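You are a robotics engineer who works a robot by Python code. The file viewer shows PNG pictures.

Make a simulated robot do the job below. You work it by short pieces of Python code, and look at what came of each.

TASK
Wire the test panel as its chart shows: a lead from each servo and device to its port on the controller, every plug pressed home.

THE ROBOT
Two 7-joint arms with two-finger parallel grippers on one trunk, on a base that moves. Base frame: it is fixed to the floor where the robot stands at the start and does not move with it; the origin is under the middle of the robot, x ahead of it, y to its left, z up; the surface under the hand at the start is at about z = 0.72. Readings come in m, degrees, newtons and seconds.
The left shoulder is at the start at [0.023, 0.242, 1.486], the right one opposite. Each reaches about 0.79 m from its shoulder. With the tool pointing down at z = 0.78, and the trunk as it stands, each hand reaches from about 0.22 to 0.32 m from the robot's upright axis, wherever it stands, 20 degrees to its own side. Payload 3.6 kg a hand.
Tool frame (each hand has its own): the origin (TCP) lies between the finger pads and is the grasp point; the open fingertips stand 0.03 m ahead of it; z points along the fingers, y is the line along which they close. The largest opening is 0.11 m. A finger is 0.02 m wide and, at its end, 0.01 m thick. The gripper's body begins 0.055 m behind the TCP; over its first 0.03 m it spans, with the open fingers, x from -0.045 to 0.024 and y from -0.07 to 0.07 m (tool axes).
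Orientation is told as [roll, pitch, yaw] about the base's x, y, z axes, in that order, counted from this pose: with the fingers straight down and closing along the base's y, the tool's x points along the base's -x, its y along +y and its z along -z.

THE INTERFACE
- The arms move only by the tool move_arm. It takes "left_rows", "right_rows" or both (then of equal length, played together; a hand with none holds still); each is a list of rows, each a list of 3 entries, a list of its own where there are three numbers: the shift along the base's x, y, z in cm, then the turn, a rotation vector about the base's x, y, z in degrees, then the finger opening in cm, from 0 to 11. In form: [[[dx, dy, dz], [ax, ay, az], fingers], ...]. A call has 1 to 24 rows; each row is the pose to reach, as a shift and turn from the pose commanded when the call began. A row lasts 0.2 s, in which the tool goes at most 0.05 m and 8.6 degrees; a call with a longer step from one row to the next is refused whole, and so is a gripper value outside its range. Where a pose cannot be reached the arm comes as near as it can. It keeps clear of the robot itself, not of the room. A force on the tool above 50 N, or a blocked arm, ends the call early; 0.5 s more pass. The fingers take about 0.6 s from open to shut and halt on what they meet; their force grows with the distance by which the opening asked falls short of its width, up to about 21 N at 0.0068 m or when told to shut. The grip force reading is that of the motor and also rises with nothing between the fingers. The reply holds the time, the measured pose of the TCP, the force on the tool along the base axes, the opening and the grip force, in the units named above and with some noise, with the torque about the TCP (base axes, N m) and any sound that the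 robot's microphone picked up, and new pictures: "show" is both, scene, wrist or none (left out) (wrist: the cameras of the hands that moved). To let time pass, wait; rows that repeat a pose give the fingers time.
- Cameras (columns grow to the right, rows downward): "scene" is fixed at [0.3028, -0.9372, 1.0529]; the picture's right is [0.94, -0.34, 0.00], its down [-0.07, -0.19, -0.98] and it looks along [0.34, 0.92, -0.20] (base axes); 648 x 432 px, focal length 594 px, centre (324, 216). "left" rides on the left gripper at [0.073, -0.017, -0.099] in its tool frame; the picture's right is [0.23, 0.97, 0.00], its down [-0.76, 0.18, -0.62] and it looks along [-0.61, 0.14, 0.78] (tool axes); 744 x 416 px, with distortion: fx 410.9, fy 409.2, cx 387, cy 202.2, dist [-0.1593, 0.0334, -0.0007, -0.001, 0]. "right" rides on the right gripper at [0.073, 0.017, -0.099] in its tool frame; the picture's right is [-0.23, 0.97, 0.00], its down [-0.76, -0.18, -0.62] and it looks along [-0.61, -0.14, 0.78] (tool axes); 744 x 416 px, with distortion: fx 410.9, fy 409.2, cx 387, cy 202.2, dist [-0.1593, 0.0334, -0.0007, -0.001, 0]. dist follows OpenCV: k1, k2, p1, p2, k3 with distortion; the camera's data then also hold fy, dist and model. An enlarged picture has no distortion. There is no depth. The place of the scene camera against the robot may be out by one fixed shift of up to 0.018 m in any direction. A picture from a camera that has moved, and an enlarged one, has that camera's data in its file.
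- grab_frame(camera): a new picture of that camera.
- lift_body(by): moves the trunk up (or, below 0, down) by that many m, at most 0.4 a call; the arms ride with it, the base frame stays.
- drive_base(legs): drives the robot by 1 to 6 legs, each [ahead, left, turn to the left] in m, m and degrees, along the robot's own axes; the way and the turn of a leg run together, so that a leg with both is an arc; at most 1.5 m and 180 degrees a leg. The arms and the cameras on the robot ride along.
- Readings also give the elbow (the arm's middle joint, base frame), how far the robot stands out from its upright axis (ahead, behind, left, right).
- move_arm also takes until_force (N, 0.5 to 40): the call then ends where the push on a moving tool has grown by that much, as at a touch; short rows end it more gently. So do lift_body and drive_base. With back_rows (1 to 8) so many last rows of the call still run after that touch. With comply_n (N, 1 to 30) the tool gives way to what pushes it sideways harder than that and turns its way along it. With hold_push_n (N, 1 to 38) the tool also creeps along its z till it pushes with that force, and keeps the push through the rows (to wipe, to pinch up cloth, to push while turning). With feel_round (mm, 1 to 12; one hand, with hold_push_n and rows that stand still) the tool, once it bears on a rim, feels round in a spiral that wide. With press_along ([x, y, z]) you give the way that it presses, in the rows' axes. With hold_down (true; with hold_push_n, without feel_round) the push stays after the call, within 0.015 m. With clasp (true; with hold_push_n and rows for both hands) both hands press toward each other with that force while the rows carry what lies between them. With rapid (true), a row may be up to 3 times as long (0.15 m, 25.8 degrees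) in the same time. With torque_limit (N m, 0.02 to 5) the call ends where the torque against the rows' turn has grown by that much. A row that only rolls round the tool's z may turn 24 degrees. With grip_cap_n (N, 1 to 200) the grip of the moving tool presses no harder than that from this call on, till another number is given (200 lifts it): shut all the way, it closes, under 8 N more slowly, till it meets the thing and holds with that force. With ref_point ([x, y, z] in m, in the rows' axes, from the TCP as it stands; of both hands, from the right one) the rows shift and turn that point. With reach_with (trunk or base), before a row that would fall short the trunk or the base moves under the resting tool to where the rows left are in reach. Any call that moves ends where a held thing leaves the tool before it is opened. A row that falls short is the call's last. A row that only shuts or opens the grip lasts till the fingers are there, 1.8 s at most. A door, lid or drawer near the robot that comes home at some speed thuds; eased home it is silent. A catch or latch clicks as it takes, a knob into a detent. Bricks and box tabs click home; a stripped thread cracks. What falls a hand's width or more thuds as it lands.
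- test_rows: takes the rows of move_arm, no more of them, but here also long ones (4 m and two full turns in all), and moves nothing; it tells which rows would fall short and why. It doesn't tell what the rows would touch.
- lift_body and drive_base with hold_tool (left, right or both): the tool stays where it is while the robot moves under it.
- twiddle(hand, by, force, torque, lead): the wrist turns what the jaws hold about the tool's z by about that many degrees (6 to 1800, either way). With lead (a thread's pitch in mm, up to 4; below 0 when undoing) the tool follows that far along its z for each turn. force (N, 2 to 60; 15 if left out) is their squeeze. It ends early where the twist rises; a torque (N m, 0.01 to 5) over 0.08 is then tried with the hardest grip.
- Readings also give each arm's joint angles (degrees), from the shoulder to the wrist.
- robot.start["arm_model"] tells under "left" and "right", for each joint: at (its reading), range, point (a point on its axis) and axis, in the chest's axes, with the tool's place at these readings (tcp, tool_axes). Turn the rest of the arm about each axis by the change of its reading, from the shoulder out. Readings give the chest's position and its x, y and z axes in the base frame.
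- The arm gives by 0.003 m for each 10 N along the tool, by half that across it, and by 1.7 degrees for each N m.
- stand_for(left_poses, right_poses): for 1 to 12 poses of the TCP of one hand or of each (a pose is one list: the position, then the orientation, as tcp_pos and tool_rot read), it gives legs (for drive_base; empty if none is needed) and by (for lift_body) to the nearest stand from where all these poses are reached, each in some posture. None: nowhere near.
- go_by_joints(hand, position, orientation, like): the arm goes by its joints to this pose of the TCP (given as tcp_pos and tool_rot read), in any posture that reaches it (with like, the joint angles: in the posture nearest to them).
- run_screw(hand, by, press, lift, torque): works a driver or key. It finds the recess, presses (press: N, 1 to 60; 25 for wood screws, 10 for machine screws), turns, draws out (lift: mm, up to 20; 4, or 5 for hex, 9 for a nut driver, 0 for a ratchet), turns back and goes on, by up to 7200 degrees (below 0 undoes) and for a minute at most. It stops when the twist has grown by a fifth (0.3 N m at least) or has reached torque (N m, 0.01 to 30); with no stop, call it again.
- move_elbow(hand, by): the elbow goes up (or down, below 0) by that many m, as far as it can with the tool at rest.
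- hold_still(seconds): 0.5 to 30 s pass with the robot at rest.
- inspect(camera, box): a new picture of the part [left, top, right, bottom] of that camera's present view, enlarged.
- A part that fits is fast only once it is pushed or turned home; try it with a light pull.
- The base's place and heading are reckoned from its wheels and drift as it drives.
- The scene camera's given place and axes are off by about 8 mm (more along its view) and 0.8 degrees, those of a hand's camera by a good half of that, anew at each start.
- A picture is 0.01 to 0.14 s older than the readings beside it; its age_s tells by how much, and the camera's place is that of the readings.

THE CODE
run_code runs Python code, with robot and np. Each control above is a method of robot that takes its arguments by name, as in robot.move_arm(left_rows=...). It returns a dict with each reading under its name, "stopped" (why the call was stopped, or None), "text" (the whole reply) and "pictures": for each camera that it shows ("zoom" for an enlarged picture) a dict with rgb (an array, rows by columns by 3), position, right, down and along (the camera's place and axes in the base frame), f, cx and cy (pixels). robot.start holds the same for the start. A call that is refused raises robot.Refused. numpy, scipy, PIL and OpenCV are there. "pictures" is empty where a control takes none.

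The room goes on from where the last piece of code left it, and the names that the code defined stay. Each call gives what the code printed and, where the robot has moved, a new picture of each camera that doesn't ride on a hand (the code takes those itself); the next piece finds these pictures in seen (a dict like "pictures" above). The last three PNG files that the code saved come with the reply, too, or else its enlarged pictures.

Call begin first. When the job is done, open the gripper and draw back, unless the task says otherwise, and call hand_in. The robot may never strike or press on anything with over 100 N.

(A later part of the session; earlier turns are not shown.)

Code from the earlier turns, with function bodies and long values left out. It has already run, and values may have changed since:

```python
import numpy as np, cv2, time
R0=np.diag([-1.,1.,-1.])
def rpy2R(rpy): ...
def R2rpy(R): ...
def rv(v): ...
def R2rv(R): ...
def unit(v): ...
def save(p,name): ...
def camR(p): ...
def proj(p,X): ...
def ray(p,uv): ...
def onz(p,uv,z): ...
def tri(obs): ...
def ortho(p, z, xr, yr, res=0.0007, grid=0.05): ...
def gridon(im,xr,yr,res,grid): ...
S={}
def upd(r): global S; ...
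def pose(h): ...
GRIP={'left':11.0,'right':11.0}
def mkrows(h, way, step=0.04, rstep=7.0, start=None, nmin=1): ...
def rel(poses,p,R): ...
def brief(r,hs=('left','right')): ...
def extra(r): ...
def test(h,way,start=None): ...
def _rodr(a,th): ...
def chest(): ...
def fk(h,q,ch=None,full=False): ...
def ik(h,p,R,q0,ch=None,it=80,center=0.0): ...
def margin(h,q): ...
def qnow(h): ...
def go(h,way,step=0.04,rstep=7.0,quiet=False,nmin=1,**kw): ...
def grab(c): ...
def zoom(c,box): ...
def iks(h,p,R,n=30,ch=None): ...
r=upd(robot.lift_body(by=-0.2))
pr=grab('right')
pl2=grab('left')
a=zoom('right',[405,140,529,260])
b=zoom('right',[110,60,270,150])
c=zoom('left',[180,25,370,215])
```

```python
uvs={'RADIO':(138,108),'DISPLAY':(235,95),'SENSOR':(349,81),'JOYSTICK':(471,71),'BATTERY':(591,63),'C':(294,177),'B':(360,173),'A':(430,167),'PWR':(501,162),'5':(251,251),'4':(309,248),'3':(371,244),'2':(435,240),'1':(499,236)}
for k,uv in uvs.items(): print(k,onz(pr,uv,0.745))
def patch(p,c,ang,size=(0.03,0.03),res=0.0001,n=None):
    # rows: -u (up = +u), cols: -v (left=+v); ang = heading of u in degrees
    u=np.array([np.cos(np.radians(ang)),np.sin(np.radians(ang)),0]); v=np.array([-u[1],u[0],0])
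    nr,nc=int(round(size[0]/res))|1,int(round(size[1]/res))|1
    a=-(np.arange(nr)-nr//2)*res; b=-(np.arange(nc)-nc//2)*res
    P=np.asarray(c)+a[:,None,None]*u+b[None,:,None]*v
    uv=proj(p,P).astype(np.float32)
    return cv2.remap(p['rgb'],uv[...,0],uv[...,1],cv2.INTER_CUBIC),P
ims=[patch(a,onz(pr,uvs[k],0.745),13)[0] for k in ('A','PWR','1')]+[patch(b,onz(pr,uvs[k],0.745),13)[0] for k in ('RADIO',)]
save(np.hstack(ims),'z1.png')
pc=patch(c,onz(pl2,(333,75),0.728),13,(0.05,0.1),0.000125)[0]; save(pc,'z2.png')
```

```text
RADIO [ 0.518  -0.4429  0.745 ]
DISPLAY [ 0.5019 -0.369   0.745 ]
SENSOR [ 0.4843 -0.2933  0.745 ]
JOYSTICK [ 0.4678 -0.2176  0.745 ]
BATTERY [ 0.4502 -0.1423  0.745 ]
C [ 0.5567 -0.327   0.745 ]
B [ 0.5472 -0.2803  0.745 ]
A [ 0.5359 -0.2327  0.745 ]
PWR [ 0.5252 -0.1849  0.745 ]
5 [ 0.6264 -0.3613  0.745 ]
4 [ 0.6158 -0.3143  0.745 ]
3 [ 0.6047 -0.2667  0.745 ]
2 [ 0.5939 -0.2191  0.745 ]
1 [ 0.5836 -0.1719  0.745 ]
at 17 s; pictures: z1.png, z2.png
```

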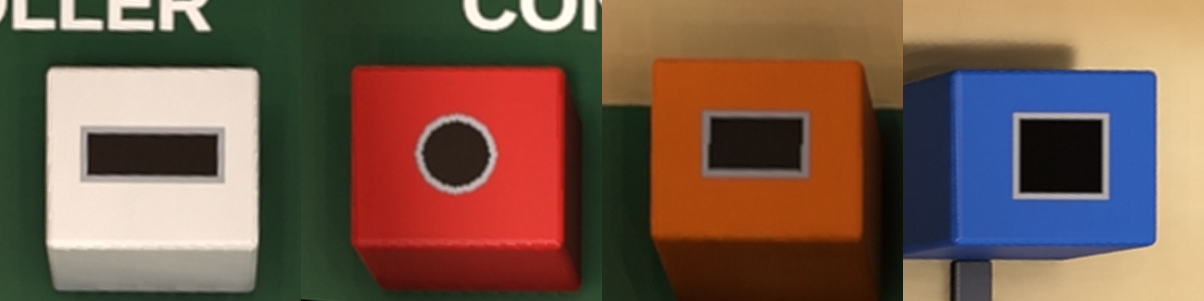

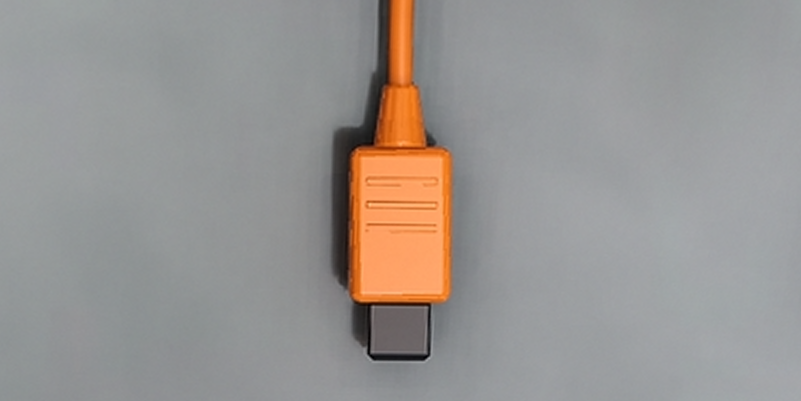

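```python
ANG=13.0
U=np.array([np.cos(np.radians(ANG)),np.sin(np.radians(ANG)),0]); V=np.array([-U[1],U[0],0]); Z=np.array([0,0,1.])
SK={k:onz(pr,uv,0.745) for k,uv in uvs.items()}
SK['DATA']=2*SK['C']-SK['B']
for k,p in dict(BASE=(0.625,-0.099),SHOULDER=(0.641,-0.174),ELBOW=(0.657,-0.249),WRIST=(0.673,-0.324),CLAW=(0.689,-0.398)).items(): SK[k]=np.r_[p,0.745]
TYP={k:'o' for k in ['1','2','3','4','5','BASE','SHOULDER','ELBOW','WRIST','CLAW']}
TYP.update({k:'w' for k in ['A','B','C','JOYSTICK','SENSOR','DISPLAY']}); TYP.update(PWR='r',BATTERY='r',DATA='b',RADIO='b')
HOLE={'o':(5.4,9.2),'w':(4.4,13.0),'r':(6.5,6.5),'b':(7.5,8.4)}
def hole_tpl(t,res):
    n=int(round(0.016/res))|1; m=int(round(0.019/res))|1
    a=(np.arange(n)-n//2)*res*1e3; b=(np.arange(m)-m//2)*res*1e3
    A,B=np.meshgrid(a,b,indexing='ij'); h,w=HOLE[t]
    d=np.hypot(A,B)-h/2 if t=='r' else np.maximum(np.abs(A)-h/2,np.abs(B)-w/2)
    return np.clip(d/0.3+0.5,0,1).astype(np.float32), d
def find_hole(p,c,t,ang=None,rad=0.008,res=0.0002):
    ang=ANG if ang is None else ang
    uv=proj(p,c); H,W=p['rgb'].shape[:2]
    if (np.asarray(c)-p['position'])@p['along']<0.03 or not(8<uv[0]<W-8 and 8<uv[1]<H-8): return None
    im,P=patch(p,c,ang,(0.016+2*rad,0.019+2*rad),res)
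    g=im.max(2).astype(np.float32)
    T,d=hole_tpl(t,res)
    sc=cv2.matchTemplate(g,T,cv2.TM_CCOEFF_NORMED)
    i,j=np.unravel_index(sc.argmax(),sc.shape)
    if i in (0,sc.shape[0]-1) or j in (0,sc.shape[1]-1): return None
    di=0.5*(sc[i-1,j]-sc[i+1,j])/(sc[i-1,j]-2*sc[i,j]+sc[i+1,j]); dj=0.5*(sc[i,j-1]-sc[i,j+1])/(sc[i,j-1]-2*sc[i,j]+sc[i,j+1])
    X=P[i+T.shape[0]//2,j+T.shape[1]//2]+di*(P[1,0]-P[0,0])+dj*(P[0,1]-P[0,0])
    q=proj(p,np.array([X+a*0.008*U+b*0.009*V for a in(-1,1) for b in (-1,1)]))
    if q.min()<0 or q[:,0].max()>W or q[:,1].max()>H: return None
    return X,float(sc[i,j]),proj(p,X)
CAL=[]
def calshot(h,boxes):
    for bx in boxes:
        p=zoom(h,bx); obs={}
        for k in SK:
            f=find_hole(p,SK[k],TYP[k])
            if f and f[1]>0.85: obs[k]=f[2]
        CAL.append((h,p,obs)); print(h,len(obs),list(obs))
RB=[[230,0,560,186],[240,90,570,276]]
calshot('right',RB+[[20,0,350,186]])
for w in [([0.55,-0.2,0.92],[0,10,13]),([0.53,-0.33,0.90],[0,0,20]),([0.42,-0.27,0.88],[0,-25,13]),([0.47,-0.27,0.88],[0,35,13]),([0.5,-0.28,0.88],[25,10,13]),([0.48,-0.3,0.88],[0,0,60]),([0.5,-0.22,0.88],[0,0,-30]),([0.5,-0.25,0.88],[-20,10,13])]:
    tr=test('right',[(w[0],rpy2R(w[1]))])
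    if 'every row' not in tr['text']: print(w,tr['text']); continue
    go('right',[(w[0],rpy2R(w[1]))],quiet=True); brief(S,['right']); calshot('right',RB)
```

```text
right 5 ['SENSOR', 'JOYSTICK', 'B', 'A', 'PWR']
right 9 ['C', 'B', 'A', 'PWR', '5', '4', '3', '2', '1']
right 2 ['RADIO', 'DISPLAY']
right pos [ 0.5501 -0.1992  0.9219] rot [-0.2, 10.1, 12.9] F [0.5, -0.2, -0.4] gap 0.1101 gf 0.0 q [72, 18, -80, 50, 109, -108, 53]
right 6 ['B', 'A', 'PWR', '3', '2', '1']
right 6 ['3', '2', '1', 'BASE', 'SHOULDER', 'ELBOW']
right pos [ 0.5315 -0.3287  0.9027] rot [0.3, 0.2, 20.1] F [0.5, 0.0, -0.1] gap 0.1101 gf 0.1 q [64, 41, -74, 68, 99, -93, 34]
right 8 ['C', 'B', 'A', '5', '4', '3', '2', 'DATA']
right 8 ['5', '4', '3', '2', 'SHOULDER', 'ELBOW', 'WRIST', 'CLAW']
right pos [ 0.4176 -0.2717  0.8786] rot [0.1, -25.0, 12.9] F [0.3, -0.5, 0.6] gap 0.1101 gf 0.0 q [44, 60, -75, 114, 53, -65, 69]
right 12 ['SENSOR', 'JOYSTICK', 'C', 'B', 'A', 'PWR', '4', '3', '2', '1', 'BASE', 'SHOULDER']
right 12 ['C', 'B', 'A', '5', '4', '3', '2', '1', 'BASE', 'SHOULDER', 'ELBOW', 'WRIST']
right pos [ 0.4708 -0.2673  0.8783] rot [0.2, 35.0, 13.2] F [0.4, -0.2, 0.5] gap 0.1101 gf 0.1 q [68, 18, -86, 38, 128, -128, 54]
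right 0 []
right 2 ['DISPLAY', 'SENSOR']
right pos [ 0.4993 -0.2815  0.8812] rot [24.7, 10.1, 12.7] F [0.9, -0.6, 0.1] gap 0.1101 gf 0.0 q [60, 35, -68, 54, 124, -101, 32]
right 5 ['SENSOR', 'JOYSTICK', 'BATTERY', 'A', 'PWR']
right 6 ['B', 'A', 'PWR', '2', '1', 'BASE']
right pos [ 0.4797 -0.299   0.8802] rot [0.0, -0.1, 60.3] F [0.4, 0.0, 0.1] gap 0.1101 gf 0.1 q [57, 46, -72, 84, 93, -92, 4]
right 4 ['SENSOR', 'JOYSTICK', 'C', 'B']
right 8 ['JOYSTICK', 'B', 'A', 'PWR', '3', '2', '1', 'ELBOW']
right pos [ 0.5021 -0.2197  0.881 ] rot [-0.2, 0.2, -29.9] F [0.7, -0.6, -0.2] gap 0.1101 gf 0.0 q [60, 34, -75, 78, 93, -96, 102]
right 5 ['SENSOR', 'B', 'A', 'PWR', '2']
right 9 ['SENSOR', 'C', 'B', 'A', '4', '3', '2', 'DATA', 'ELBOW']
right pos [ 0.4983 -0.2508  0.8775] rot [-19.7, 9.8, 13.3] F [-0.7, -0.2, 0.6] gap 0.1101 gf 0.1 q [64, 27, -84, 71, 93, -114, 69]
right 7 ['DISPLAY', 'SENSOR', 'JOYSTICK', 'C', 'B', 'A', 'DATA']
right 9 ['C', 'B', 'A', '5', '4', '3', '2', 'DATA', 'CLAW']
at 32 s; pictures: scene, 069_zoom.png, 072_zoom.png, 073_zoom.png
```

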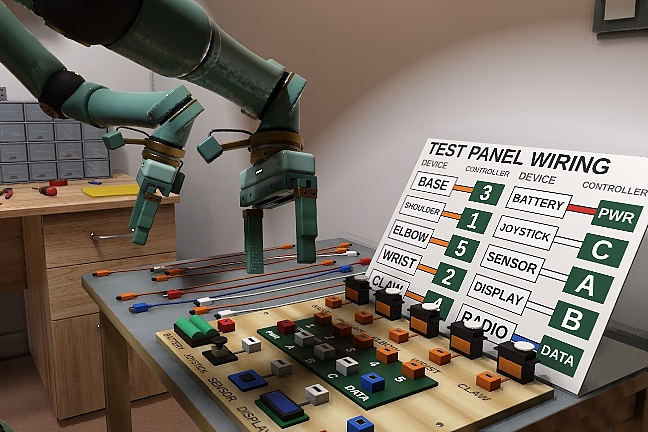

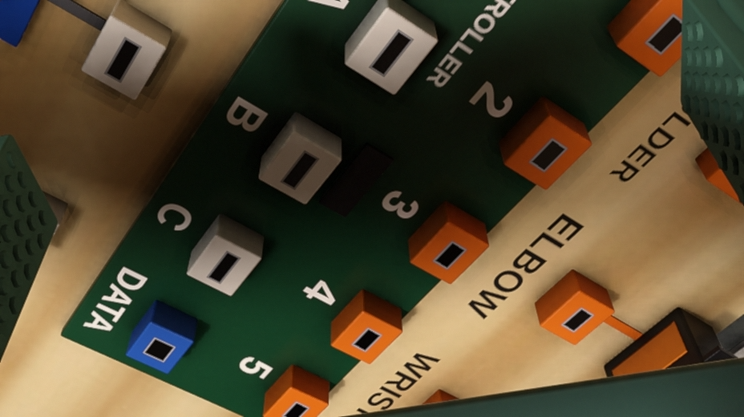

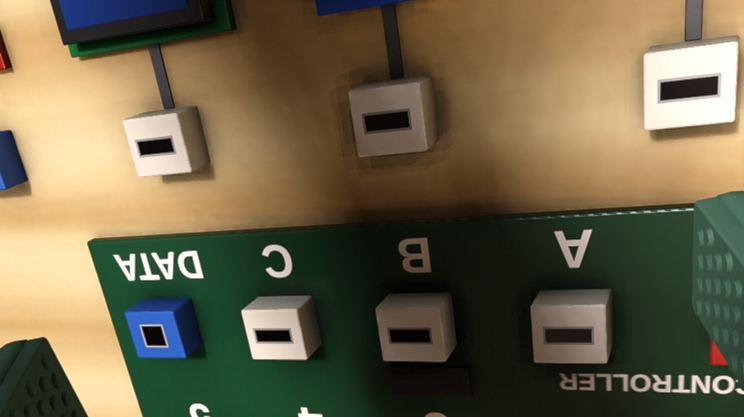

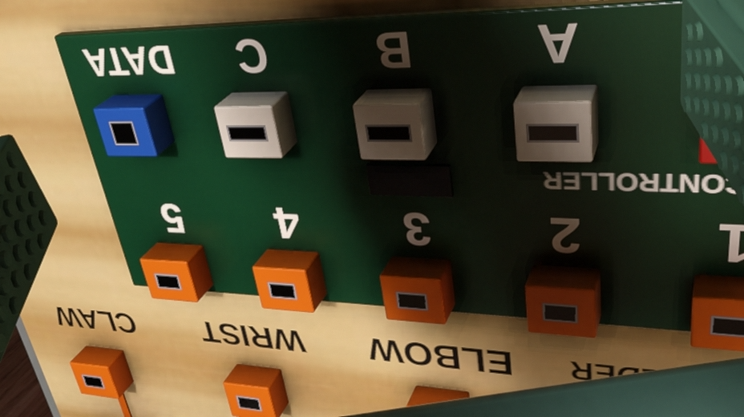

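```python
go('right',[([0.40,-0.42,0.98],rpy2R([0,-10,13]))],quiet=True); calshot('right',RB)
LB=[[220,0,550,186],[215,80,545,266]]
go('left',[([0.40,0.05,0.92],rpy2R([0,10,0]))],quiet=True)
for w in [([0.47,-0.12,0.89],[0,10,-10]),([0.42,-0.16,0.88],[0,-25,0]),([0.47,-0.1,0.88],[-25,0,0]),([0.45,-0.14,0.88],[0,0,-50]),([0.45,-0.15,0.88],[0,0,35]),([0.44,-0.14,0.9],[15,-10,0]),([0.42,-0.13,0.86],[0,15,0]),([0.40,-0.16,0.86],[0,-35,13])]:
    tr=test('left',[(w[0],rpy2R(w[1]))])
    if 'every row' not in tr['text']: print(w,tr['text']); continue
    go('left',[(w[0],rpy2R(w[1]))],quiet=True); brief(S,['left']); calshot('left',LB)
from scipy.optimize import least_squares
def corr(p,c):
    q=dict(p); R=camR(p); R2=R@rv(c[3:6])
    q['position']=p['position']+R@(np.asarray(c[:3])*1e-3); q['right'],q['down'],q['along']=R2.T
    return q
names=list(SK)
def resid(x,data):
    out=[]
    for h,p,obs in data:
        q=corr(p,x[:6] if h=='left' else x[6:12])
        for k,uv in obs.items():
            X=x[12+3*names.index(k):15+3*names.index(k)]*1e-3
            out.append((proj(q,X)-uv)/p['f']*np.linalg.norm(X-q['position'])*1e3)
    out.append(x[:12]*0.02)
    return np.concatenate(out)
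x0=np.r_[np.zeros(12),np.concatenate([SK[k] for k in names])*1e3]
sol=least_squares(resid,x0,args=(CAL,),loss='soft_l1',f_scale=0.5)
print(sol.x[:6],sol.x[6:12],np.sqrt(np.mean(resid(sol.x,CAL)**2)))
for i,k in enumerate(names):
    X=sol.x[12+3*i:15+3*i]; print(k,np.round(X,1),np.round([X@U,X@V],1))
for d in CAL:
    if d[2]: e=resid(sol.x,[d])[:-12].reshape(-1,2); print(d[0],np.round(e.mean(0),2),np.round(e.std(0),2))
save(grab('left'),'l.png')
```

```text
right 9 ['RADIO', 'DISPLAY', 'SENSOR', 'C', 'B', '5', '4', '3', 'DATA']
right 9 ['C', 'B', '5', '4', '3', 'DATA', 'ELBOW', 'WRIST', 'CLAW']
([0.47, -0.12, 0.89], [0, 10, -10]) left hand would fall short: row 1 (row 1: joint 2 at its end (1 is at the shoulder); short by 0.024 m and 1.0 degrees; the last pose is in reach with the trunk moved by -0.15 m; with reach_with the robot looks for a place from which the rows are in reach)
left pos [ 0.4185 -0.1603  0.8798] rot [0.0, -25.2, 0.3] F [0.3, -0.1, -0.7] gap 0.1099 gf 0.0 q [50, -18, -82, 61, 48, -99, 110]
left 6 ['BATTERY', 'A', 'PWR', 'BASE', 'SHOULDER', 'ELBOW']
left 4 ['PWR', 'BASE', 'SHOULDER', 'ELBOW']
left pos [ 0.4711 -0.1009  0.8793] rot [-25.4, -0.1, -0.2] F [1.1, -0.1, 1.0] gap 0.1099 gf 0.0 q [51, -3, -62, 60, 78, -82, 72]
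left 6 ['JOYSTICK', 'BATTERY', 'A', 'PWR', '3', '2']
left 7 ['A', 'PWR', '3', '2', '1', 'SHOULDER', 'ELBOW']
left pos [ 0.4494 -0.1371  0.8799] rot [-0.2, -0.4, -48.4] F [-0.2, -0.9, 0.6] gap 0.1099 gf 0.0 q [66, -24, -88, 34, 91, -90, 38]
left 1 ['JOYSTICK']
left 6 ['SENSOR', 'JOYSTICK', 'B', 'A', 'PWR', '1']
([0.45, -0.15, 0.88], [0, 0, 35]) left hand would fall short: row 1 (row 1: joint 2 at its end (1 is at the shoulder); short by 0.011 m and 61.0 degrees; the last pose is in reach with the trunk moved by -0.1 m; with reach_with the robot looks for a place from which the rows are in reach)
([0.44, -0.14, 0.9], [15, -10, 0]) left hand would fall short: row 1 (row 1: joint 2 at its end (1 is at the shoulder); short by 0.013 m and 30.0 degrees; the last pose is in reach with the trunk moved by -0.1 m; with reach_with the robot looks for a place from which the rows are in reach)
([0.42, -0.13, 0.86], [0, 15, 0]) left hand would fall short: row 1 (row 1: joint 2 at its end (1 is at the shoulder); short by 0.033 m and 47.0 degrees; the last pose is in reach with the trunk moved by -0.1 m; with reach_with the robot looks for a place from which the rows are in reach)
left pos [ 0.4012 -0.1588  0.8612] rot [0.4, -33.8, 10.9] F [0.5, 0.2, -0.2] gap 0.1099 gf 0.1 q [58, -23, -105, 56, 57, -98, 136]
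left 3 ['BATTERY', 'BASE', 'SHOULDER']
left 2 ['BASE', 'SHOULDER']
[ 0.2935 -2.6648 -4.2739 -0.4223 -0.3806  0.4545] [-2.3687  0.4953 -1.2076 -0.2708 -0.1018 -0.1755] 0.5300623240287161
RADIO [ 520.4 -448.2  745.1] [ 406.2 -553.7]
DISPLAY [ 503.1 -372.5  745.9] [ 406.4 -476.2]
SENSOR [ 485.8 -297.   745.6] [ 406.5 -398.7]
JOYSTICK [ 468.7 -220.5  744.7] [ 407.1 -320.3]
BATTERY [ 451.6 -144.9  746.1] [ 407.4 -242.8]
C [ 556.8 -329.8  750.7] [ 468.4 -446.6]
B [ 546.  -283.2  750.9] [ 468.3 -398.8]
A [ 535.7 -236.5  750.6] [ 468.7 -351. ]
PWR [ 525.  -189.5  750.5] [ 468.9 -302.7]
5 [ 626.  -362.9  750.6] [ 528.3 -494.4]
4 [ 615.2 -316.4  750.9] [ 528.3 -446.7]
3 [ 604.2 -269.9  751.6] [ 528.  -398.9]
2 [ 593.8 -223.4  751.5] [ 528.3 -351.2]
1 [ 583.2 -176.9  751.4] [ 528.5 -303.5]
DATA [ 567.7 -376.3  750.8] [ 468.5 -494.3]
BASE [ 628.1 -105.3  747.1] [ 588.3 -243.9]
SHOULDER [ 645.8 -181.   746.2] [ 588.5 -321.6]
ELBOW [ 663.1 -256.2  745.8] [ 588.4 -398.8]
WRIST [ 679.6 -332.2  746.5] [ 587.4 -476.6]
CLAW [ 697.9 -407.6  745.4] [ 588.3 -554.1]
right [-0.23  0.11] [0.14 0.04]
right [-0.35  0.24] [0.16 0.17]
right [-0.3   0.28] [0.14 0.01]
right [0.66 0.07] [0.28 0.1 ]
right [0.53 0.04] [0.25 0.05]
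right [-0.16 -0.35] [0.06 0.13]
right [-0.24 -0.22] [0.19 0.08]
right [0.72 0.09] [0.44 0.22]
right [0.63 0.11] [0.35 0.18]
right [0.4  0.52] [0.01 0.05]
right [0.05 0.02] [0.06 0.2 ]
right [ 0.03 -0.22] [0.14 0.07]
right [-1.45  0.13] [0.09 0.09]
right [-1.58  0.27] [0.11 0.17]
right [-0.14  0.08] [0.21 0.15]
right [-0.15 -0.07] [0.22 0.24]
right [ 0.35 -0.29] [0.55 0.21]
right [ 0.05 -0.08] [0.18 0.11]
right [-0.05 -0.15] [0.13 0.22]
right [-0.06 -0.02] [0.08 0.15]
left [-0.99  0.25] [0.41 0.31]
left [-0.76  0.25] [0.13 0.31]
left [ 0.47 -0.58] [0.26 0.08]
left [ 0.84 -0.71] [0.58 0.27]
left [-0.52  1.01] [0. 0.]
left [-0.35  0.98] [0.27 0.54]
left [0.42 0.15] [0.15 0.23]
left [0.44 0.15] [0.17 0.28]
at 42 s; pictures: scene, l.png
```

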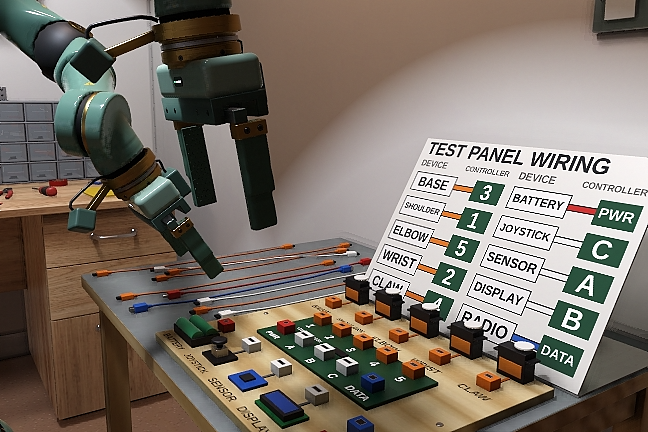

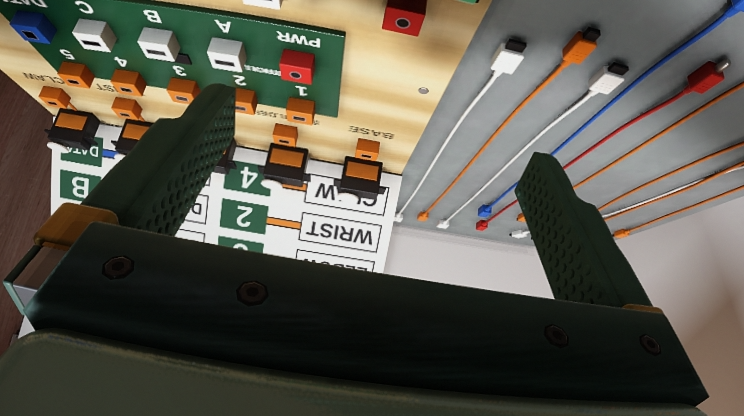

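```python
CC={'left':sol.x[:6].copy(),'right':sol.x[6:12].copy()}
SKfit={k:sol.x[12+3*i:15+3*i]*1e-3 for i,k in enumerate(names)}
go('left',[([0.38,0.05,0.98],rpy2R([0,0,0])),([0.33,0.2,1.02],rpy2R([0,55,0]))])
save(grab('left'),'l.png')
go('right',[([0.36,-0.45,1.1],rpy2R([-30,45,0]))])
save(grab('right'),'r.png')
```

```text
>> left hand out of reach, approached as far as the arm can: row 15 (row 15: joint 5 at its end (1 is at the shoulder); short by 0.02 m and 7.0 degrees) | left joints allow a turn about the tool's z of: [270.0, -80.0]
left pos [0.3366 0.1824 1.014 ] rot [-0.3, 48.0, -0.4] F [0.6, 0.1, 0.2] gap 0.1099 gf 0.0 q [84, 36, -102, 92, 164, -124, 99]
  >> right joints allow a turn about the tool's z of: [90.0, -260.0]
right pos [ 0.358  -0.4478  1.1019] rot [-30.4, 45.3, -0.3] F [-0.9, -0.8, 0.1] gap 0.1101 gf 0.0 q [118, 53, -135, 96, 165, -155, 89]
at 48 s; pictures: scene, l.png, r.png
```

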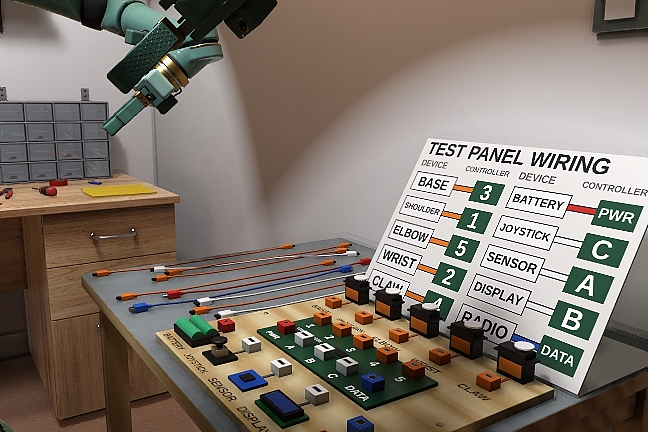

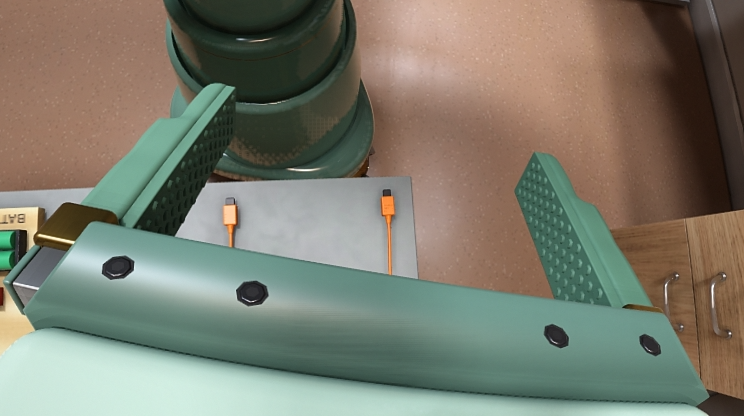

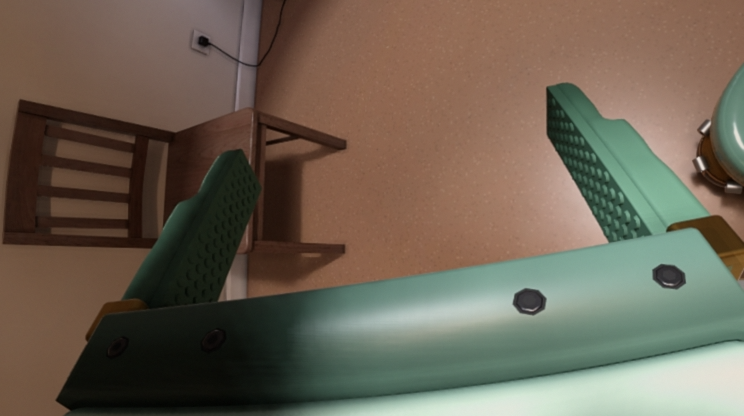

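```python
pl=grab('left'); pr=grab('right')
print('chair feet',onz(pr,(345,145),0),onz(pr,(345,248),0))
print('table corner',onz(pl,(411,177),0.72),onz(pl,(60,188),0.72),'desk',onz(pl,(612,230),0.0))
print('column',[onz(pl,uv,z) for uv,z in [((262,35),0.72),((270,100),0.45),((275,170),0.2)]])
go('left',[([0.36,0.22,1.1],rpy2R([0,0,0]))],quiet=True)
go('right',[([0.40,-0.3,1.1],rpy2R([0,0,0]))],quiet=True)
r=upd(robot.lift_body(by=-0.15)); print(r['text'])
r=upd(robot.drive_base(legs=[[0,0,12.8]])); print(r['text'])
save(grab('left'),'l.png')
```

```text
chair feet [ 0.1693 -1.3413  0.    ] [ 0.5431 -1.2529  0.    ]
table corner [0.2574 0.2464 0.72  ] [ 0.3333 -0.1061  0.72  ] desk [0.1222 1.0755 0.    ]
column [array([0.1299, 0.061 , 0.72  ]), array([0.0999, 0.0343, 0.45  ]), array([0.169 , 0.0323, 0.2   ])]
time: 54.5
left_tcp_pos: [0.3582, 0.2179, 0.9521]
left_tool_rot: [-0.3, -0.4, 0.4]
left_ft_force: [0.1, -0.6, 1.0]
left_wrist_torque: [0.0, 0.02, -0.02]
left_finger_gap: 0.1099
left_grasp_force: 0.0
left_joint angles: [112.5, 59.7, -96.5, 139.1, 128.6, -105.9, 112.9]
left_elbow: [0.2745, 0.4967, 1.1511]
right_tcp_pos: [0.4011, -0.2999, 0.9494]
right_tool_rot: [0.2, 0.1, 0.0]
right_ft_force: [-0.4, 0.0, 0.0]
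right_wrist_torque: [-0.02, -0.03, 0.01]
right_finger_gap: 0.1101
right_grasp_force: 0.0
right_joint angles: [103.6, 71.2, -88.0, 128.5, 129.8, -112.8, 94.5]
right_elbow: [0.2214, -0.5285, 1.1246]
trunk travel left (down, up): [-0.238, 0.525]
robot x, y, heading: [-0.0001, -0.0008, 0.2]
stands out: [0.457, 0.27, 0.56, 0.593]
chest position: [0.0749, -0.0007, 1.1265]
chest axes: [[0.9782, 0.0, -0.2078], [0.0, 1.0, 0.0], [0.2078, 0.0, 0.9782]]
time: 55.8
left_tcp_pos: [0.3032, 0.2916, 0.9525]
left_tool_rot: [-0.2, -0.3, 13.1]
left_ft_force: [0.1, -0.6, 0.4]
left_wrist_torque: [0.0, 0.0, -0.02]
left_finger_gap: 0.1099
left_grasp_force: 0.1
left_joint angles: [112.3, 59.6, -96.5, 139.1, 128.4, -105.9, 112.9]
left_elbow: [0.1565, 0.5449, 1.1544]
right_tcp_pos: [0.4587, -0.2044, 0.949]
right_tool_rot: [0.2, 0.2, 12.7]
right_ft_force: [0.2, 0.5, -0.3]
right_wrist_torque: [0.03, 0.02, 0.01]
right_finger_gap: 0.1101
right_grasp_force: 0.0
right_joint angles: [103.7, 71.2, -88.1, 128.5, 129.9, -112.9, 94.5]
right_elbow: [0.3336, -0.4663, 1.1288]
trunk travel left (down, up): [-0.239, 0.524]
robot x, y, heading: [-0.0016, 0.0006, 12.7]
stands out: [0.457, 0.289, 0.56, 0.593]
chest position: [0.0741, 0.0167, 1.126]
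chest axes: [[0.9538, 0.2163, -0.2083], [-0.2211, 0.9753, 0.0004], [0.2033, 0.0457, 0.9781]]
at 56 s; pictures: scene, l.png
```

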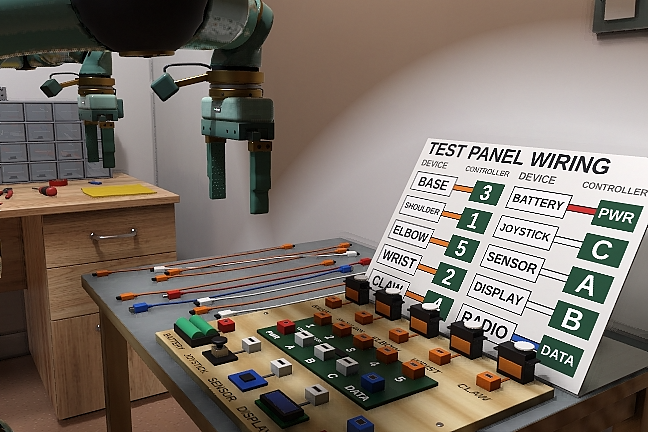

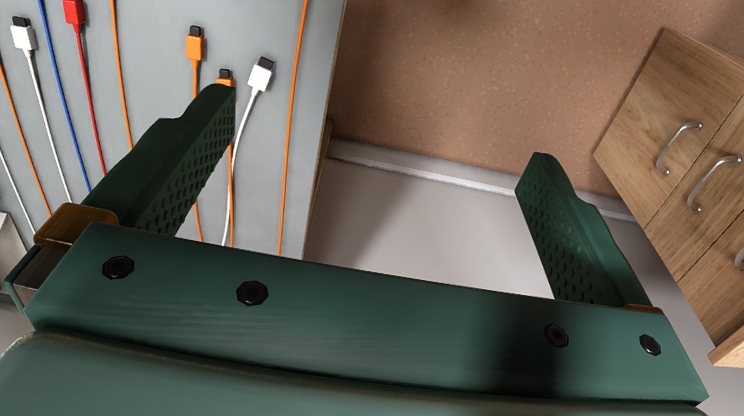

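```python
def T(u,v,z): return u*U+v*V+z*Z
def tT(p): p=np.asarray(p); return np.array([p@U,p@V,p[2]])
RT=rv([0,0,ANG])
def Rt(pitch,yaw=0,spin=0,roll=0): return rv([0,0,ANG+yaw])@rv([0,pitch,0])@rv([roll,0,0])@rv([0,0,spin])@R0
def chest_at(ub,vb,z,head=0):
    xo=np.interp(z,[1.0,1.126,1.286,1.486],[0.12,0.075,0.027,0.004]); pit=np.interp(z,[1.0,1.126,1.286,1.486],[20,12,4.2,0.4])
    Rh=rv([0,0,ANG+head]); return T(ub,vb,z)+Rh@np.array([xo,0,0]), Rh@rv([0,pit,0])
def best(h,tip,R,ch,n=12):
    qs=iks(h,tip-0.03*R[:,2],R,n,ch)
    return qs
for z in (1.126,1.22):
  for dv in (-0.35,-0.25,-0.12,0,0.1):
    ch=chest_at(0,0,z); s='z %.2f v %.2f '%(z,dv)
    for u in (0.345,0.44):
        qs=best('right',T(u,dv,0.728),Rt(55),ch)
        s+=' | u%.2f '%u+(str(np.round(qs[0]).astype(int).tolist())+' m%.0f ez%.2f'%(margin('right',qs[0]),fk('right',qs[0],ch,True)[2][3][2]) if qs else 'none')
    print('R near',s)
for z in (1.126,1.22):
  for dv in (0.35,0.25,0.12,0,-0.1):
    ch=chest_at(0,0,z); s='z %.2f v %.2f '%(z,dv)
    for u in (0.74,0.85):
        qs=best('left',T(u,dv,0.728),Rt(-55,0,180),ch)
        s+=' | u%.2f '%u+(str(np.round(qs[0]).astype(int).tolist())+' m%.0f ez%.2f'%(margin('left',qs[0]),fk('left',qs[0],ch,True)[2][3][2]) if qs else 'none')
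    print('L far',s)
for h,sg in (('left',1),('right',-1)):
 for z in (1.126,1.22):
  for dv in (0.25,0.12,0,-0.1):
    ch=chest_at(0,0,z); s='z %.2f v %.2f '%(z,dv*sg)
    for u in (0.41,0.59):
        qs=best(h,T(u,dv*sg,0.76),Rt(-35),ch)
        s+=' | u%.2f '%u+(str(np.round(qs[0]).astype(int).tolist())+' m%.0f ez%.2f'%(margin(h,qs[0]),fk(h,qs[0],ch,True)[2][3][2]) if qs else 'none')
    print(h,'ins',s)
```

```text
R near z 1.13 v -0.35  | u0.34 [79, 46, -105, 72, -120, 132, 158] m14 ez1.02 | u0.44 [79, 1, 114, 22, -2, 145, 100] m19 ez0.99
R near z 1.13 v -0.25  | u0.34 [77, 37, -102, 76, 157, -127, 85] m7 ez1.01 | u0.44 [82, 16, -116, 34, -113, 141, 142] m23 ez1.01
R near z 1.13 v -0.12  | u0.34 [60, 19, -71, 71, -150, 154, 170] m2 ez0.92 | u0.44 [78, -5, -117, 14, -114, 149, 139] m12 ez0.99
R near z 1.13 v 0.00  | u0.34 [69, 0, -88, 53, 155, -132, 104] m9 ez0.95 | u0.44 none
R near z 1.13 v 0.10  | u0.34 none | u0.44 none
R near z 1.22 v -0.35  | u0.34 [63, -3, 105, 29, 24, 126, 110] m20 ez1.03 | u0.44 none
R near z 1.22 v -0.25  | u0.34 [57, 19, -83, 39, 142, -138, 73] m22 ez1.02 | u0.44 none
R near z 1.22 v -0.12  | u0.34 [55, 0, -69, 26, 132, -142, 81] m22 ez1.01 | u0.44 none
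R near z 1.22 v 0.00  | u0.34 none | u0.44 none
R near z 1.22 v 0.10  | u0.34 none | u0.44 none
L far z 1.13 v 0.35  | u0.74 [67, 40, -80, 60, 24, -25, -108] m58 ez0.98 | u0.85 none
L far z 1.13 v 0.25  | u0.74 [72, 32, -90, 65, 19, -39, -88] m55 ez0.98 | u0.85 none
L far z 1.13 v 0.12  | u0.74 [75, 15, -95, 59, 22, -51, -78] m38 ez0.98 | u0.85 none
L far z 1.13 v 0.00  | u0.74 [56, -17, -29, 36, 135, 45, 43] m6 ez0.93 | u0.85 none
L far z 1.13 v -0.10  | u0.74 none | u0.85 none
L far z 1.22 v 0.35  | u0.74 none | u0.85 none
L far z 1.22 v 0.25  | u0.74 none | u0.85 none
L far z 1.22 v 0.12  | u0.74 none | u0.85 none
L far z 1.22 v 0.00  | u0.74 none | u0.85 none
L far z 1.22 v -0.10  | u0.74 none | u0.85 none
left ins z 1.13 v 0.25  | u0.41 [-7, 11, -3, 140, 36, -103, 43] m4 ez0.82 | u0.59 [28, 18, -15, 105, 42, -98, 48] m39 ez0.84
left ins z 1.13 v 0.12  | u0.41 [-7, -11, -22, 134, 124, 101, 156] m10 ez0.83 | u0.59 [67, 30, -79, 100, 53, -90, 99] m44 ez0.96
left ins z 1.13 v 0.00  | u0.41 [22, 3, -59, 119, 26, -128, 98] m25 ez0.82 | u0.59 [70, 10, -83, 86, 54, -96, 107] m33 ez0.96
left ins z 1.13 v -0.10  | u0.41 [72, -6, -101, 100, 69, -124, 150] m17 ez0.96 | u0.59 [65, -10, -74, 66, 44, -96, 101] m13 ez0.95
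left ins z 1.22 v 0.25  | u0.41 [-11, 11, -6, 120, 24, -78, 33] m24 ez0.92 | u0.59 [58, 41, -83, 84, 42, -56, 80] m60 ez1.06
left ins z 1.22 v 0.12  | u0.41 [-3, 7, -30, 115, 8, -86, 57] m29 ez0.91 | u0.59 [27, 1, -24, 79, 15, -77, 48] m24 ez0.93
left ins z 1.22 v 0.00  | u0.41 [31, 12, -74, 101, 139, 105, -138] m25 ez0.94 | u0.59 [50, 1, -67, 63, 30, -77, 85] m24 ez0.99
left ins z 1.22 v -0.10  | u0.41 [40, -5, -84, 82, 30, -105, 117] m18 ez0.96 | u0.59 [60, -20, -82, 32, 35, -65, 89] m3 ez1.05
right ins z 1.13 v -0.25  | u0.41 [-6, -8, 6, 140, 147, 104, 137] m4 ez0.82 | u0.59 [37, 36, -35, 105, 49, -90, 65] m39 ez0.89
right ins z 1.13 v -0.12  | u0.41 [1, 4, -31, 134, 17, -111, 61] m10 ez0.81 | u0.59 [52, 25, -58, 100, 47, -98, 87] m44 ez0.91
right ins z 1.13 v 0.00  | u0.41 [31, 7, -66, 119, 36, -132, 111] m25 ez0.83 | u0.59 [47, 1, -51, 86, 33, -104, 84] m24 ez0.88
right ins z 1.13 v 0.10  | u0.41 [49, -6, -82, 100, 51, -134, 132] m17 ez0.88 | u0.59 [75, -8, -89, 66, 56, -91, 109] m15 ez0.98
right ins z 1.22 v -0.25  | u0.41 [-10, 13, -7, 120, 24, -78, 36] m24 ez0.92 | u0.59 [42, 36, -57, 84, 40, -64, 66] m59 ez1.01
right ins z 1.22 v -0.12  | u0.41 [-1, 10, -33, 115, 10, -87, 61] m29 ez0.91 | u0.59 [67, 24, -97, 79, 44, -66, 99] m47 ez1.06
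right ins z 1.22 v 0.00  | u0.41 [29, 11, -72, 101, 138, 104, -140] m26 ez0.93 | u0.59 [53, 2, -73, 63, 33, -76, 89] m25 ez1.00
right ins z 1.22 v 0.10  | u0.41 [46, -5, -90, 82, 37, -105, 123] m18 ez0.98 | u0.59 [63, -20, -91, 32, 43, -63, 92] m3 ez1.06
at 56 s; pictures: none, as the robot has not moved
```

```python
r=upd(robot.lift_body(by=0.07)); 
r=upd(robot.drive_base(legs=[[0,-0.3,0]])); extra(r); print(r['robot x, y, heading'],r['chest position'],r['stands out'])
brief(r)
def cz(c,box): return corr(zoom(c,box),CC[c])
def cg(c): return corr(grab(c),CC[c])
# panel model in table coordinates
PM={}
for i,k in enumerate(['1','2','3','4','5']): PM[k]=np.array([0.5283,-0.3989+0.0478*(2-i),0.7510])
for i,k in enumerate(['PWR','A','B','C','DATA']): PM[k]=np.array([0.4685,-0.3989+0.0478*(2-i),0.7510])
for i,k in enumerate(['BASE','SHOULDER','ELBOW','WRIST','CLAW']): PM[k]=np.array([0.5882,-0.3989+0.0777*(2-i),0.7458])
for i,k in enumerate(['BATTERY','JOYSTICK','SENSOR','DISPLAY','RADIO']): PM[k]=np.array([0.4067,-0.3989+0.0777*(2-i),0.7458])
SK={k:T(*PM[k]) for k in PM}
go('left',[(T(0.50,0.02,0.93),Rt(-10))])
pl=cg('left'); save(pl,'l.png')
def orthoT(p,z,ur,vr,res=0.0007,grid=0.05):
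    us=np.arange(ur[1],ur[0],-res); vs=np.arange(vr[1],vr[0],-res)
    P=us[:,None,None]*U+vs[None,:,None]*V+z*Z
    uv=proj(p,P).astype(np.float32)
    d=(P-p['position']); c=(d@np.asarray(p['along']))/np.linalg.norm(d,axis=-1); uv[c<0.55]=-1
    im=cv2.remap(p['rgb'],uv[...,0],uv[...,1],cv2.INTER_CUBIC)
    return gridon(im,ur,vr,res,grid) if grid else im
save(orthoT(pl,0.722,(0.42,0.8),(-0.25,0.22),0.0007),'o1.png')
```

```text
[0.0647, -0.295, 12.5] [0.1152, -0.2817, 1.1952] [0.457, 0.289, 0.555, 0.587]
left pos [ 0.3684 -0.0011  1.0206] rot [-0.1, -0.3, 13.0] F [0.8, -1.5, 0.0] gap 0.1099 gf 0.1 q [112, 57, -101, 134, 127, -102, 108]
right pos [ 0.5232 -0.4992  1.0193] rot [0.2, 0.2, 12.6] F [0.0, -0.1, 0.3] gap 0.1101 gf 0.1 q [96, 68, -84, 123, 130, -115, 93]
  >> left joints allow a turn about the tool's z of: [240.0, -100.0]
left pos [0.4825 0.1325 0.9314] rot [-0.2, -9.6, 12.8] F [0.1, -0.1, -0.1] gap 0.1099 gf 0.0 q [93, 61, -97, 104, 103, -86, 71]
at 61 s; pictures: scene, l.png, o1.png
```

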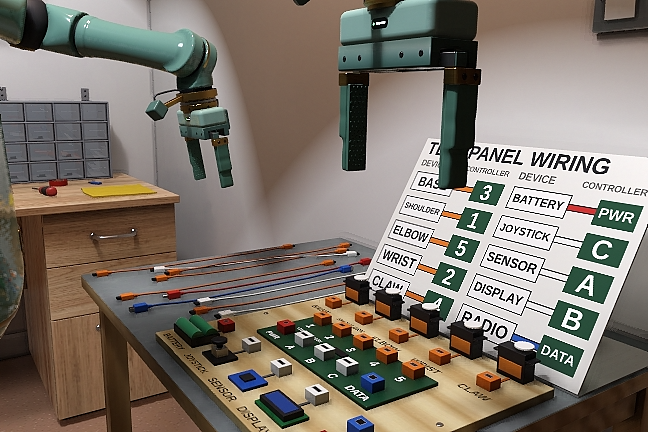

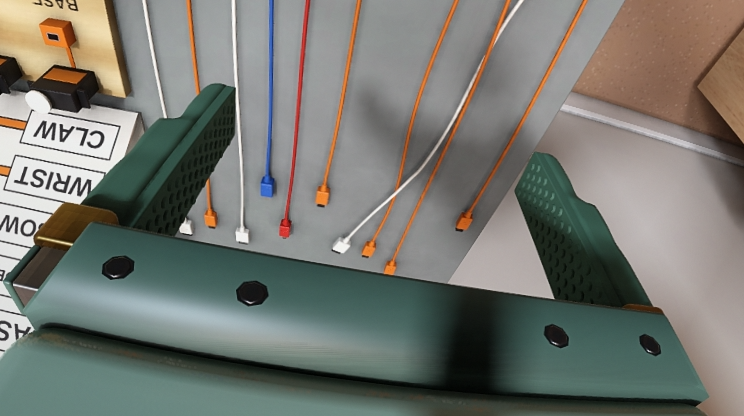

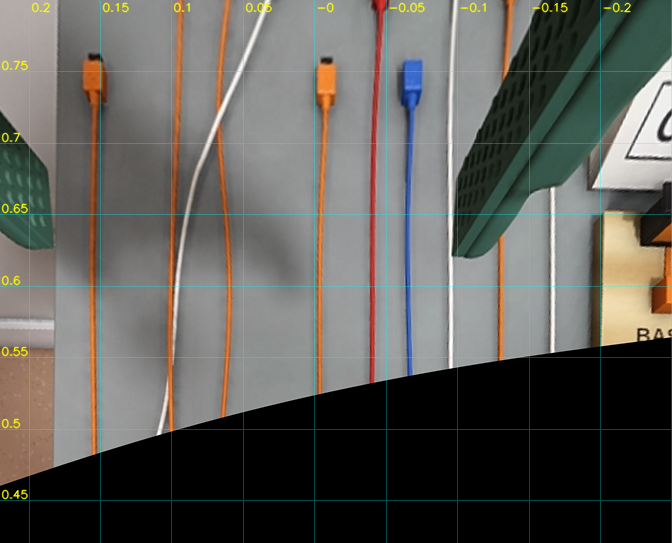

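```python
def tcp_of(tip,R): return np.asarray(tip)-0.03*R[:,2]
def tip_now(h): p,R=pose(h); return p+0.03*R[:,2]
def low_now(h):
    p,R=pose(h); return min((p+0.03*R[:,2]+s*0.01*R[:,0])[2] for s in (-1,1))
def fine(h,p,R,tol=0.0006,rtol=0.4,n=3,grip=None):
    for i in range(n):
        pc,Rc=pose(h)
        if np.linalg.norm(pc-p)<tol and np.linalg.norm(R2rv(R@Rc.T))<rtol: break
        go(h,[(p,R,grip)],quiet=True)
def showT(h):
    p,R=pose(h); print(h,'tipT',tT(p+0.03*R[:,2]),'rpyT',np.round(R2rpy(RT.T@R),1),'F',S[h+'_ft_force'],'gap',S[h+'_finger_gap'],'q',np.round(qnow(h)).astype(int).tolist(),'elb',np.round(tT(S[h+'_elbow']),2))
R=Rt(-20)
go('left',[(tcp_of(T(0.56,0.03,0.76),R),R,0)]); showT('left')
r=go('left',[(tcp_of(T(0.56,0.03,0.735),R),R,0)]); showT('left')
r=go('left',[(tcp_of(T(0.56,0.03,0.715),R),R,0)],step=0.001,until_force=2.5); showT('left'); print(low_now('left'))
upd(robot.hold_still(seconds=0.5)); showT('left'); print(low_now('left'))
save(cg('left'),'l.png')
go('left',[(tcp_of(T(0.56,0.03,0.76),R),R,0)],quiet=True)
```

```text
>> left joints allow a turn about the tool's z of: [240.0, -110.0]
left pos [0.5291 0.1538 0.7876] rot [0.2, -20.3, 13.0] F [0.4, 0.2, -0.4] gap 0.0002 gf 16.7 q [75, 51, -99, 85, 74, -56, 64]
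left tipT [0.5605 0.0309 0.7595] rpyT [  0.2 -20.3  -0. ] F [0.4, 0.2, -0.4] gap 0.0002 q [75, 51, -99, 85, 74, -56, 64] elb [0.27 0.17 1.1 ]
  >> left joints allow a turn about the tool's z of: [240.0, -110.0]
left pos [0.5286 0.1522 0.7619] rot [-0.3, -20.0, 13.1] F [0.5, -0.3, 0.0] gap 0.0002 gf 16.4 q [72, 49, -99, 81, 73, -53, 62]
left tipT [0.5596 0.0293 0.7337] rpyT [ -0.3 -20.    0.1] F [0.5, -0.3, 0.0] gap 0.0002 q [72, 49, -99, 81, 73, -53, 62] elb [0.27 0.16 1.09]
  >> left joints allow a turn about the tool's z of: [250.0, -110.0] | stopped in row 14 (left hand): the force on the tool changed by as much as was asked; the commanded pose now lies on the row's line, as far along as the tool got
left pos [0.5276 0.153  0.7521] rot [-0.3, -20.0, 13.1] F [-1.6, 0.0, 1.3] gap 0.0002 gf 16.5 q [71, 48, -99, 80, 72, -51, 61]
STOPPED stopped in row 14 (left hand): the force on the tool changed by as much as was asked; the commanded pose now lies on the row's line, as far along as the tool got
left tipT [0.5588 0.0303 0.7239] rpyT [ -0.3 -20.    0.1] F [-1.6, 0.0, 1.3] gap 0.0002 q [71, 48, -99, 80, 72, -51, 61] elb [0.28 0.15 1.09]
0.7204894063753843
left tipT [0.5587 0.0302 0.7239] rpyT [ -0.3 -20.    0.1] F [-0.8, -0.5, 1.6] gap 0.0002 q [71, 48, -99, 80, 72, -51, 61] elb [0.28 0.15 1.09]
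0.7204894063753843
at 68 s; pictures: scene, l.png
```

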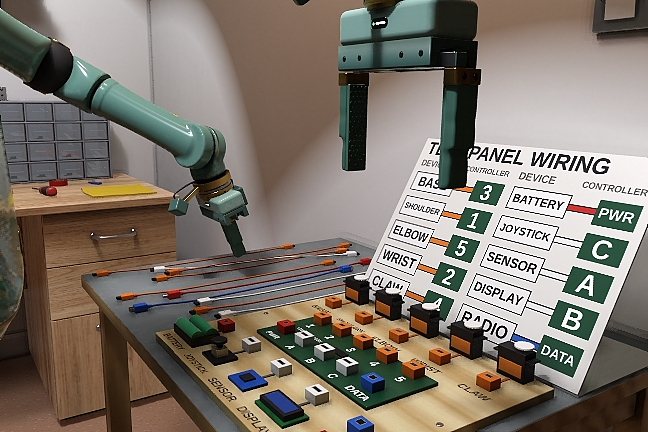

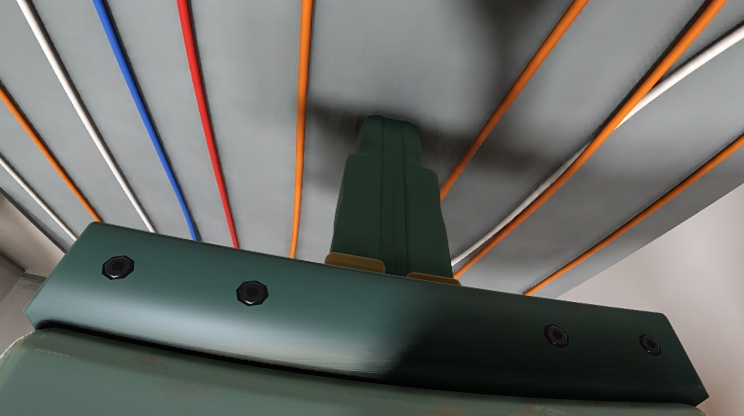

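```python
ZT=0.7205
R=Rt(-8)
go('left',[(tcp_of(T(0.60,-0.004,0.75),R),R,2.0)],quiet=True); fine('left',tcp_of(T(0.60,-0.004,0.75),R),R); showT('left')
p=cg('left'); save(orthoT(p,ZT+0.0017,(0.54,0.66),(-0.06,0.06),0.0003,0.01),'o1.png')
```

```text
left tipT [ 0.6022 -0.005   0.75  ] rpyT [-0.2 -7.6 -0.1] F [-0.1, -0.9, -0.3] gap 0.0198 q [77, 34, -95, 58, 99, -70, 48] elb [0.33 0.09 1.09]
at 70 s; pictures: scene, o1.png
```

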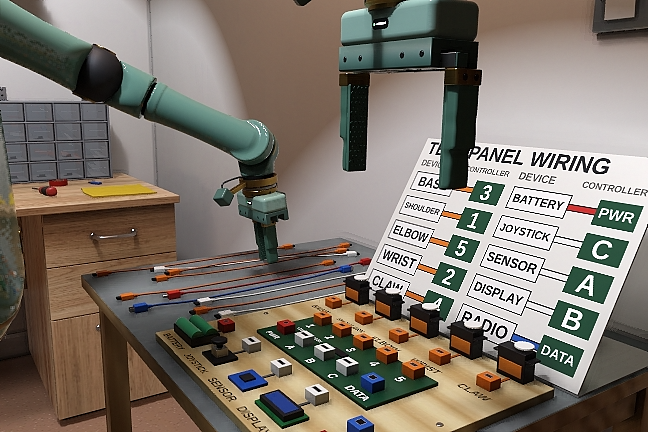

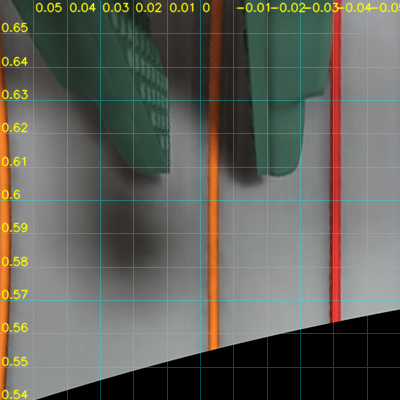

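```python
def grip(h,g,n=1,**kw):
    r=upd(robot.move_arm(**{h+'_rows':[[[0,0,0],[0,0,0],g]]*n},**kw)); GRIP[h]=g
    if r.get('stopped'): extra(r)
    return r
def shift(h,d,step=0.04,g=None,turn=(0,0,0),rstep=7.0,tail=0,**kw):
    d=np.asarray(d,float); turn=np.asarray(turn,float); g=GRIP[h] if g is None else g
    n=max(1,int(np.ceil(max(np.linalg.norm(d)/step,np.linalg.norm(turn)/rstep)-1e-9))); n=min(n,24-tail)
    rows=[[list(map(float,d*100*min(i,n)/n)),list(map(float,turn*min(i,n)/n)),float(g)] for i in range(1,n+1+tail)]
    r=upd(robot.move_arm(**{h+'_rows':rows},**kw)); GRIP[h]=g
    return r
go('left',[(tcp_of(T(0.60,-0.004,0.728),R),R,1.6)],quiet=True,step=0.01)
r=shift('left',[0,0,-0.012],step=0.001,until_force=2.5); extra(r); print(low_now('left'))
shift('left',[0,0,0.0005]); grip('left',0); showT('left'); print(low_now('left'))
shift('left',[0,0,0.05],step=0.01); showT('left')
save(grab('left'),'l.png'); save(zoom('scene',[100,190,400,330]),'z1.png')
```

```text
>> left joints allow a turn about the tool's z of: [210.0, -130.0] | stopped in row 10 (left hand): the force on the tool changed by as much as was asked; the commanded pose now lies on the row's line, as far along as the tool got
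0.7201002721760763
left tipT [ 0.6003 -0.0048  0.7215] rpyT [-0.  -8.1 -0. ] F [-0.6, 0.4, 0.8] gap 0.0023 q [73, 31, -95, 54, 96, -66, 45] elb [0.33 0.08 1.07]
0.7200902779491274
left tipT [ 0.5985 -0.0046  0.7725] rpyT [-0.1 -8.1  0. ] F [-0.1, 0.3, 0.6] gap 0.0023 q [78, 37, -94, 64, 98, -73, 52] elb [0.32 0.1  1.1 ]
at 76 s; pictures: scene, l.png, z1.png
```

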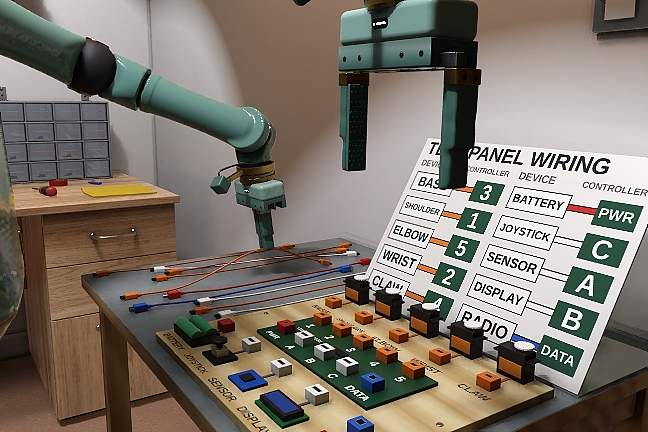

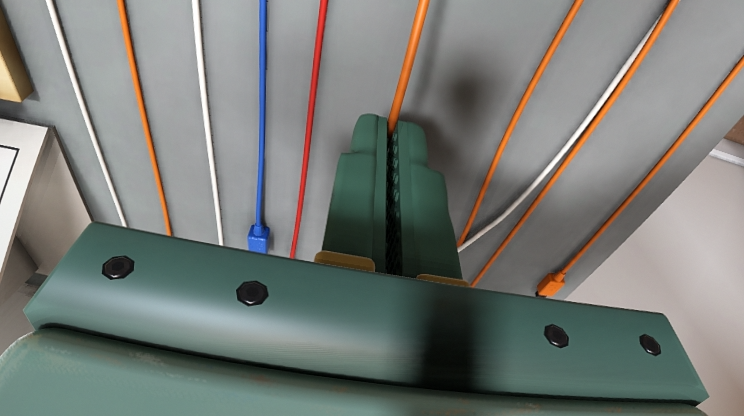

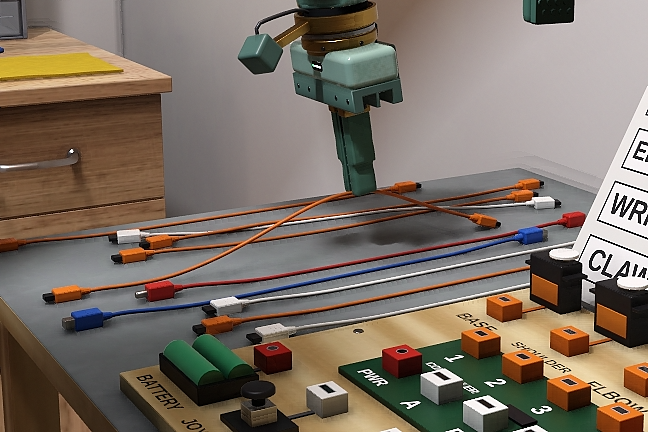

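```python
go('left',[(tcp_of(T(0.57,-0.004,0.88),R),R),(tcp_of(T(0.55,-0.004,1.0),R),R)],step=0.02,quiet=True); showT('left')
upd(robot.hold_still(seconds=2))
save(zoom('scene',[60,20,400,330]),'z1.png')
upd(robot.hold_still(seconds=0.7))
save(zoom('scene',[60,20,400,330]),'z2.png')
```

```text
left tipT [ 0.5526 -0.0045  0.9999] rpyT [ 0.2 -8.  -0.1] F [-0.2, -0.4, 0.8] gap 0.0023 q [104, 51, -94, 93, 120, -102, 74] elb [0.28 0.17 1.21]
at 82 s; pictures: scene, z1.png, z2.png
```

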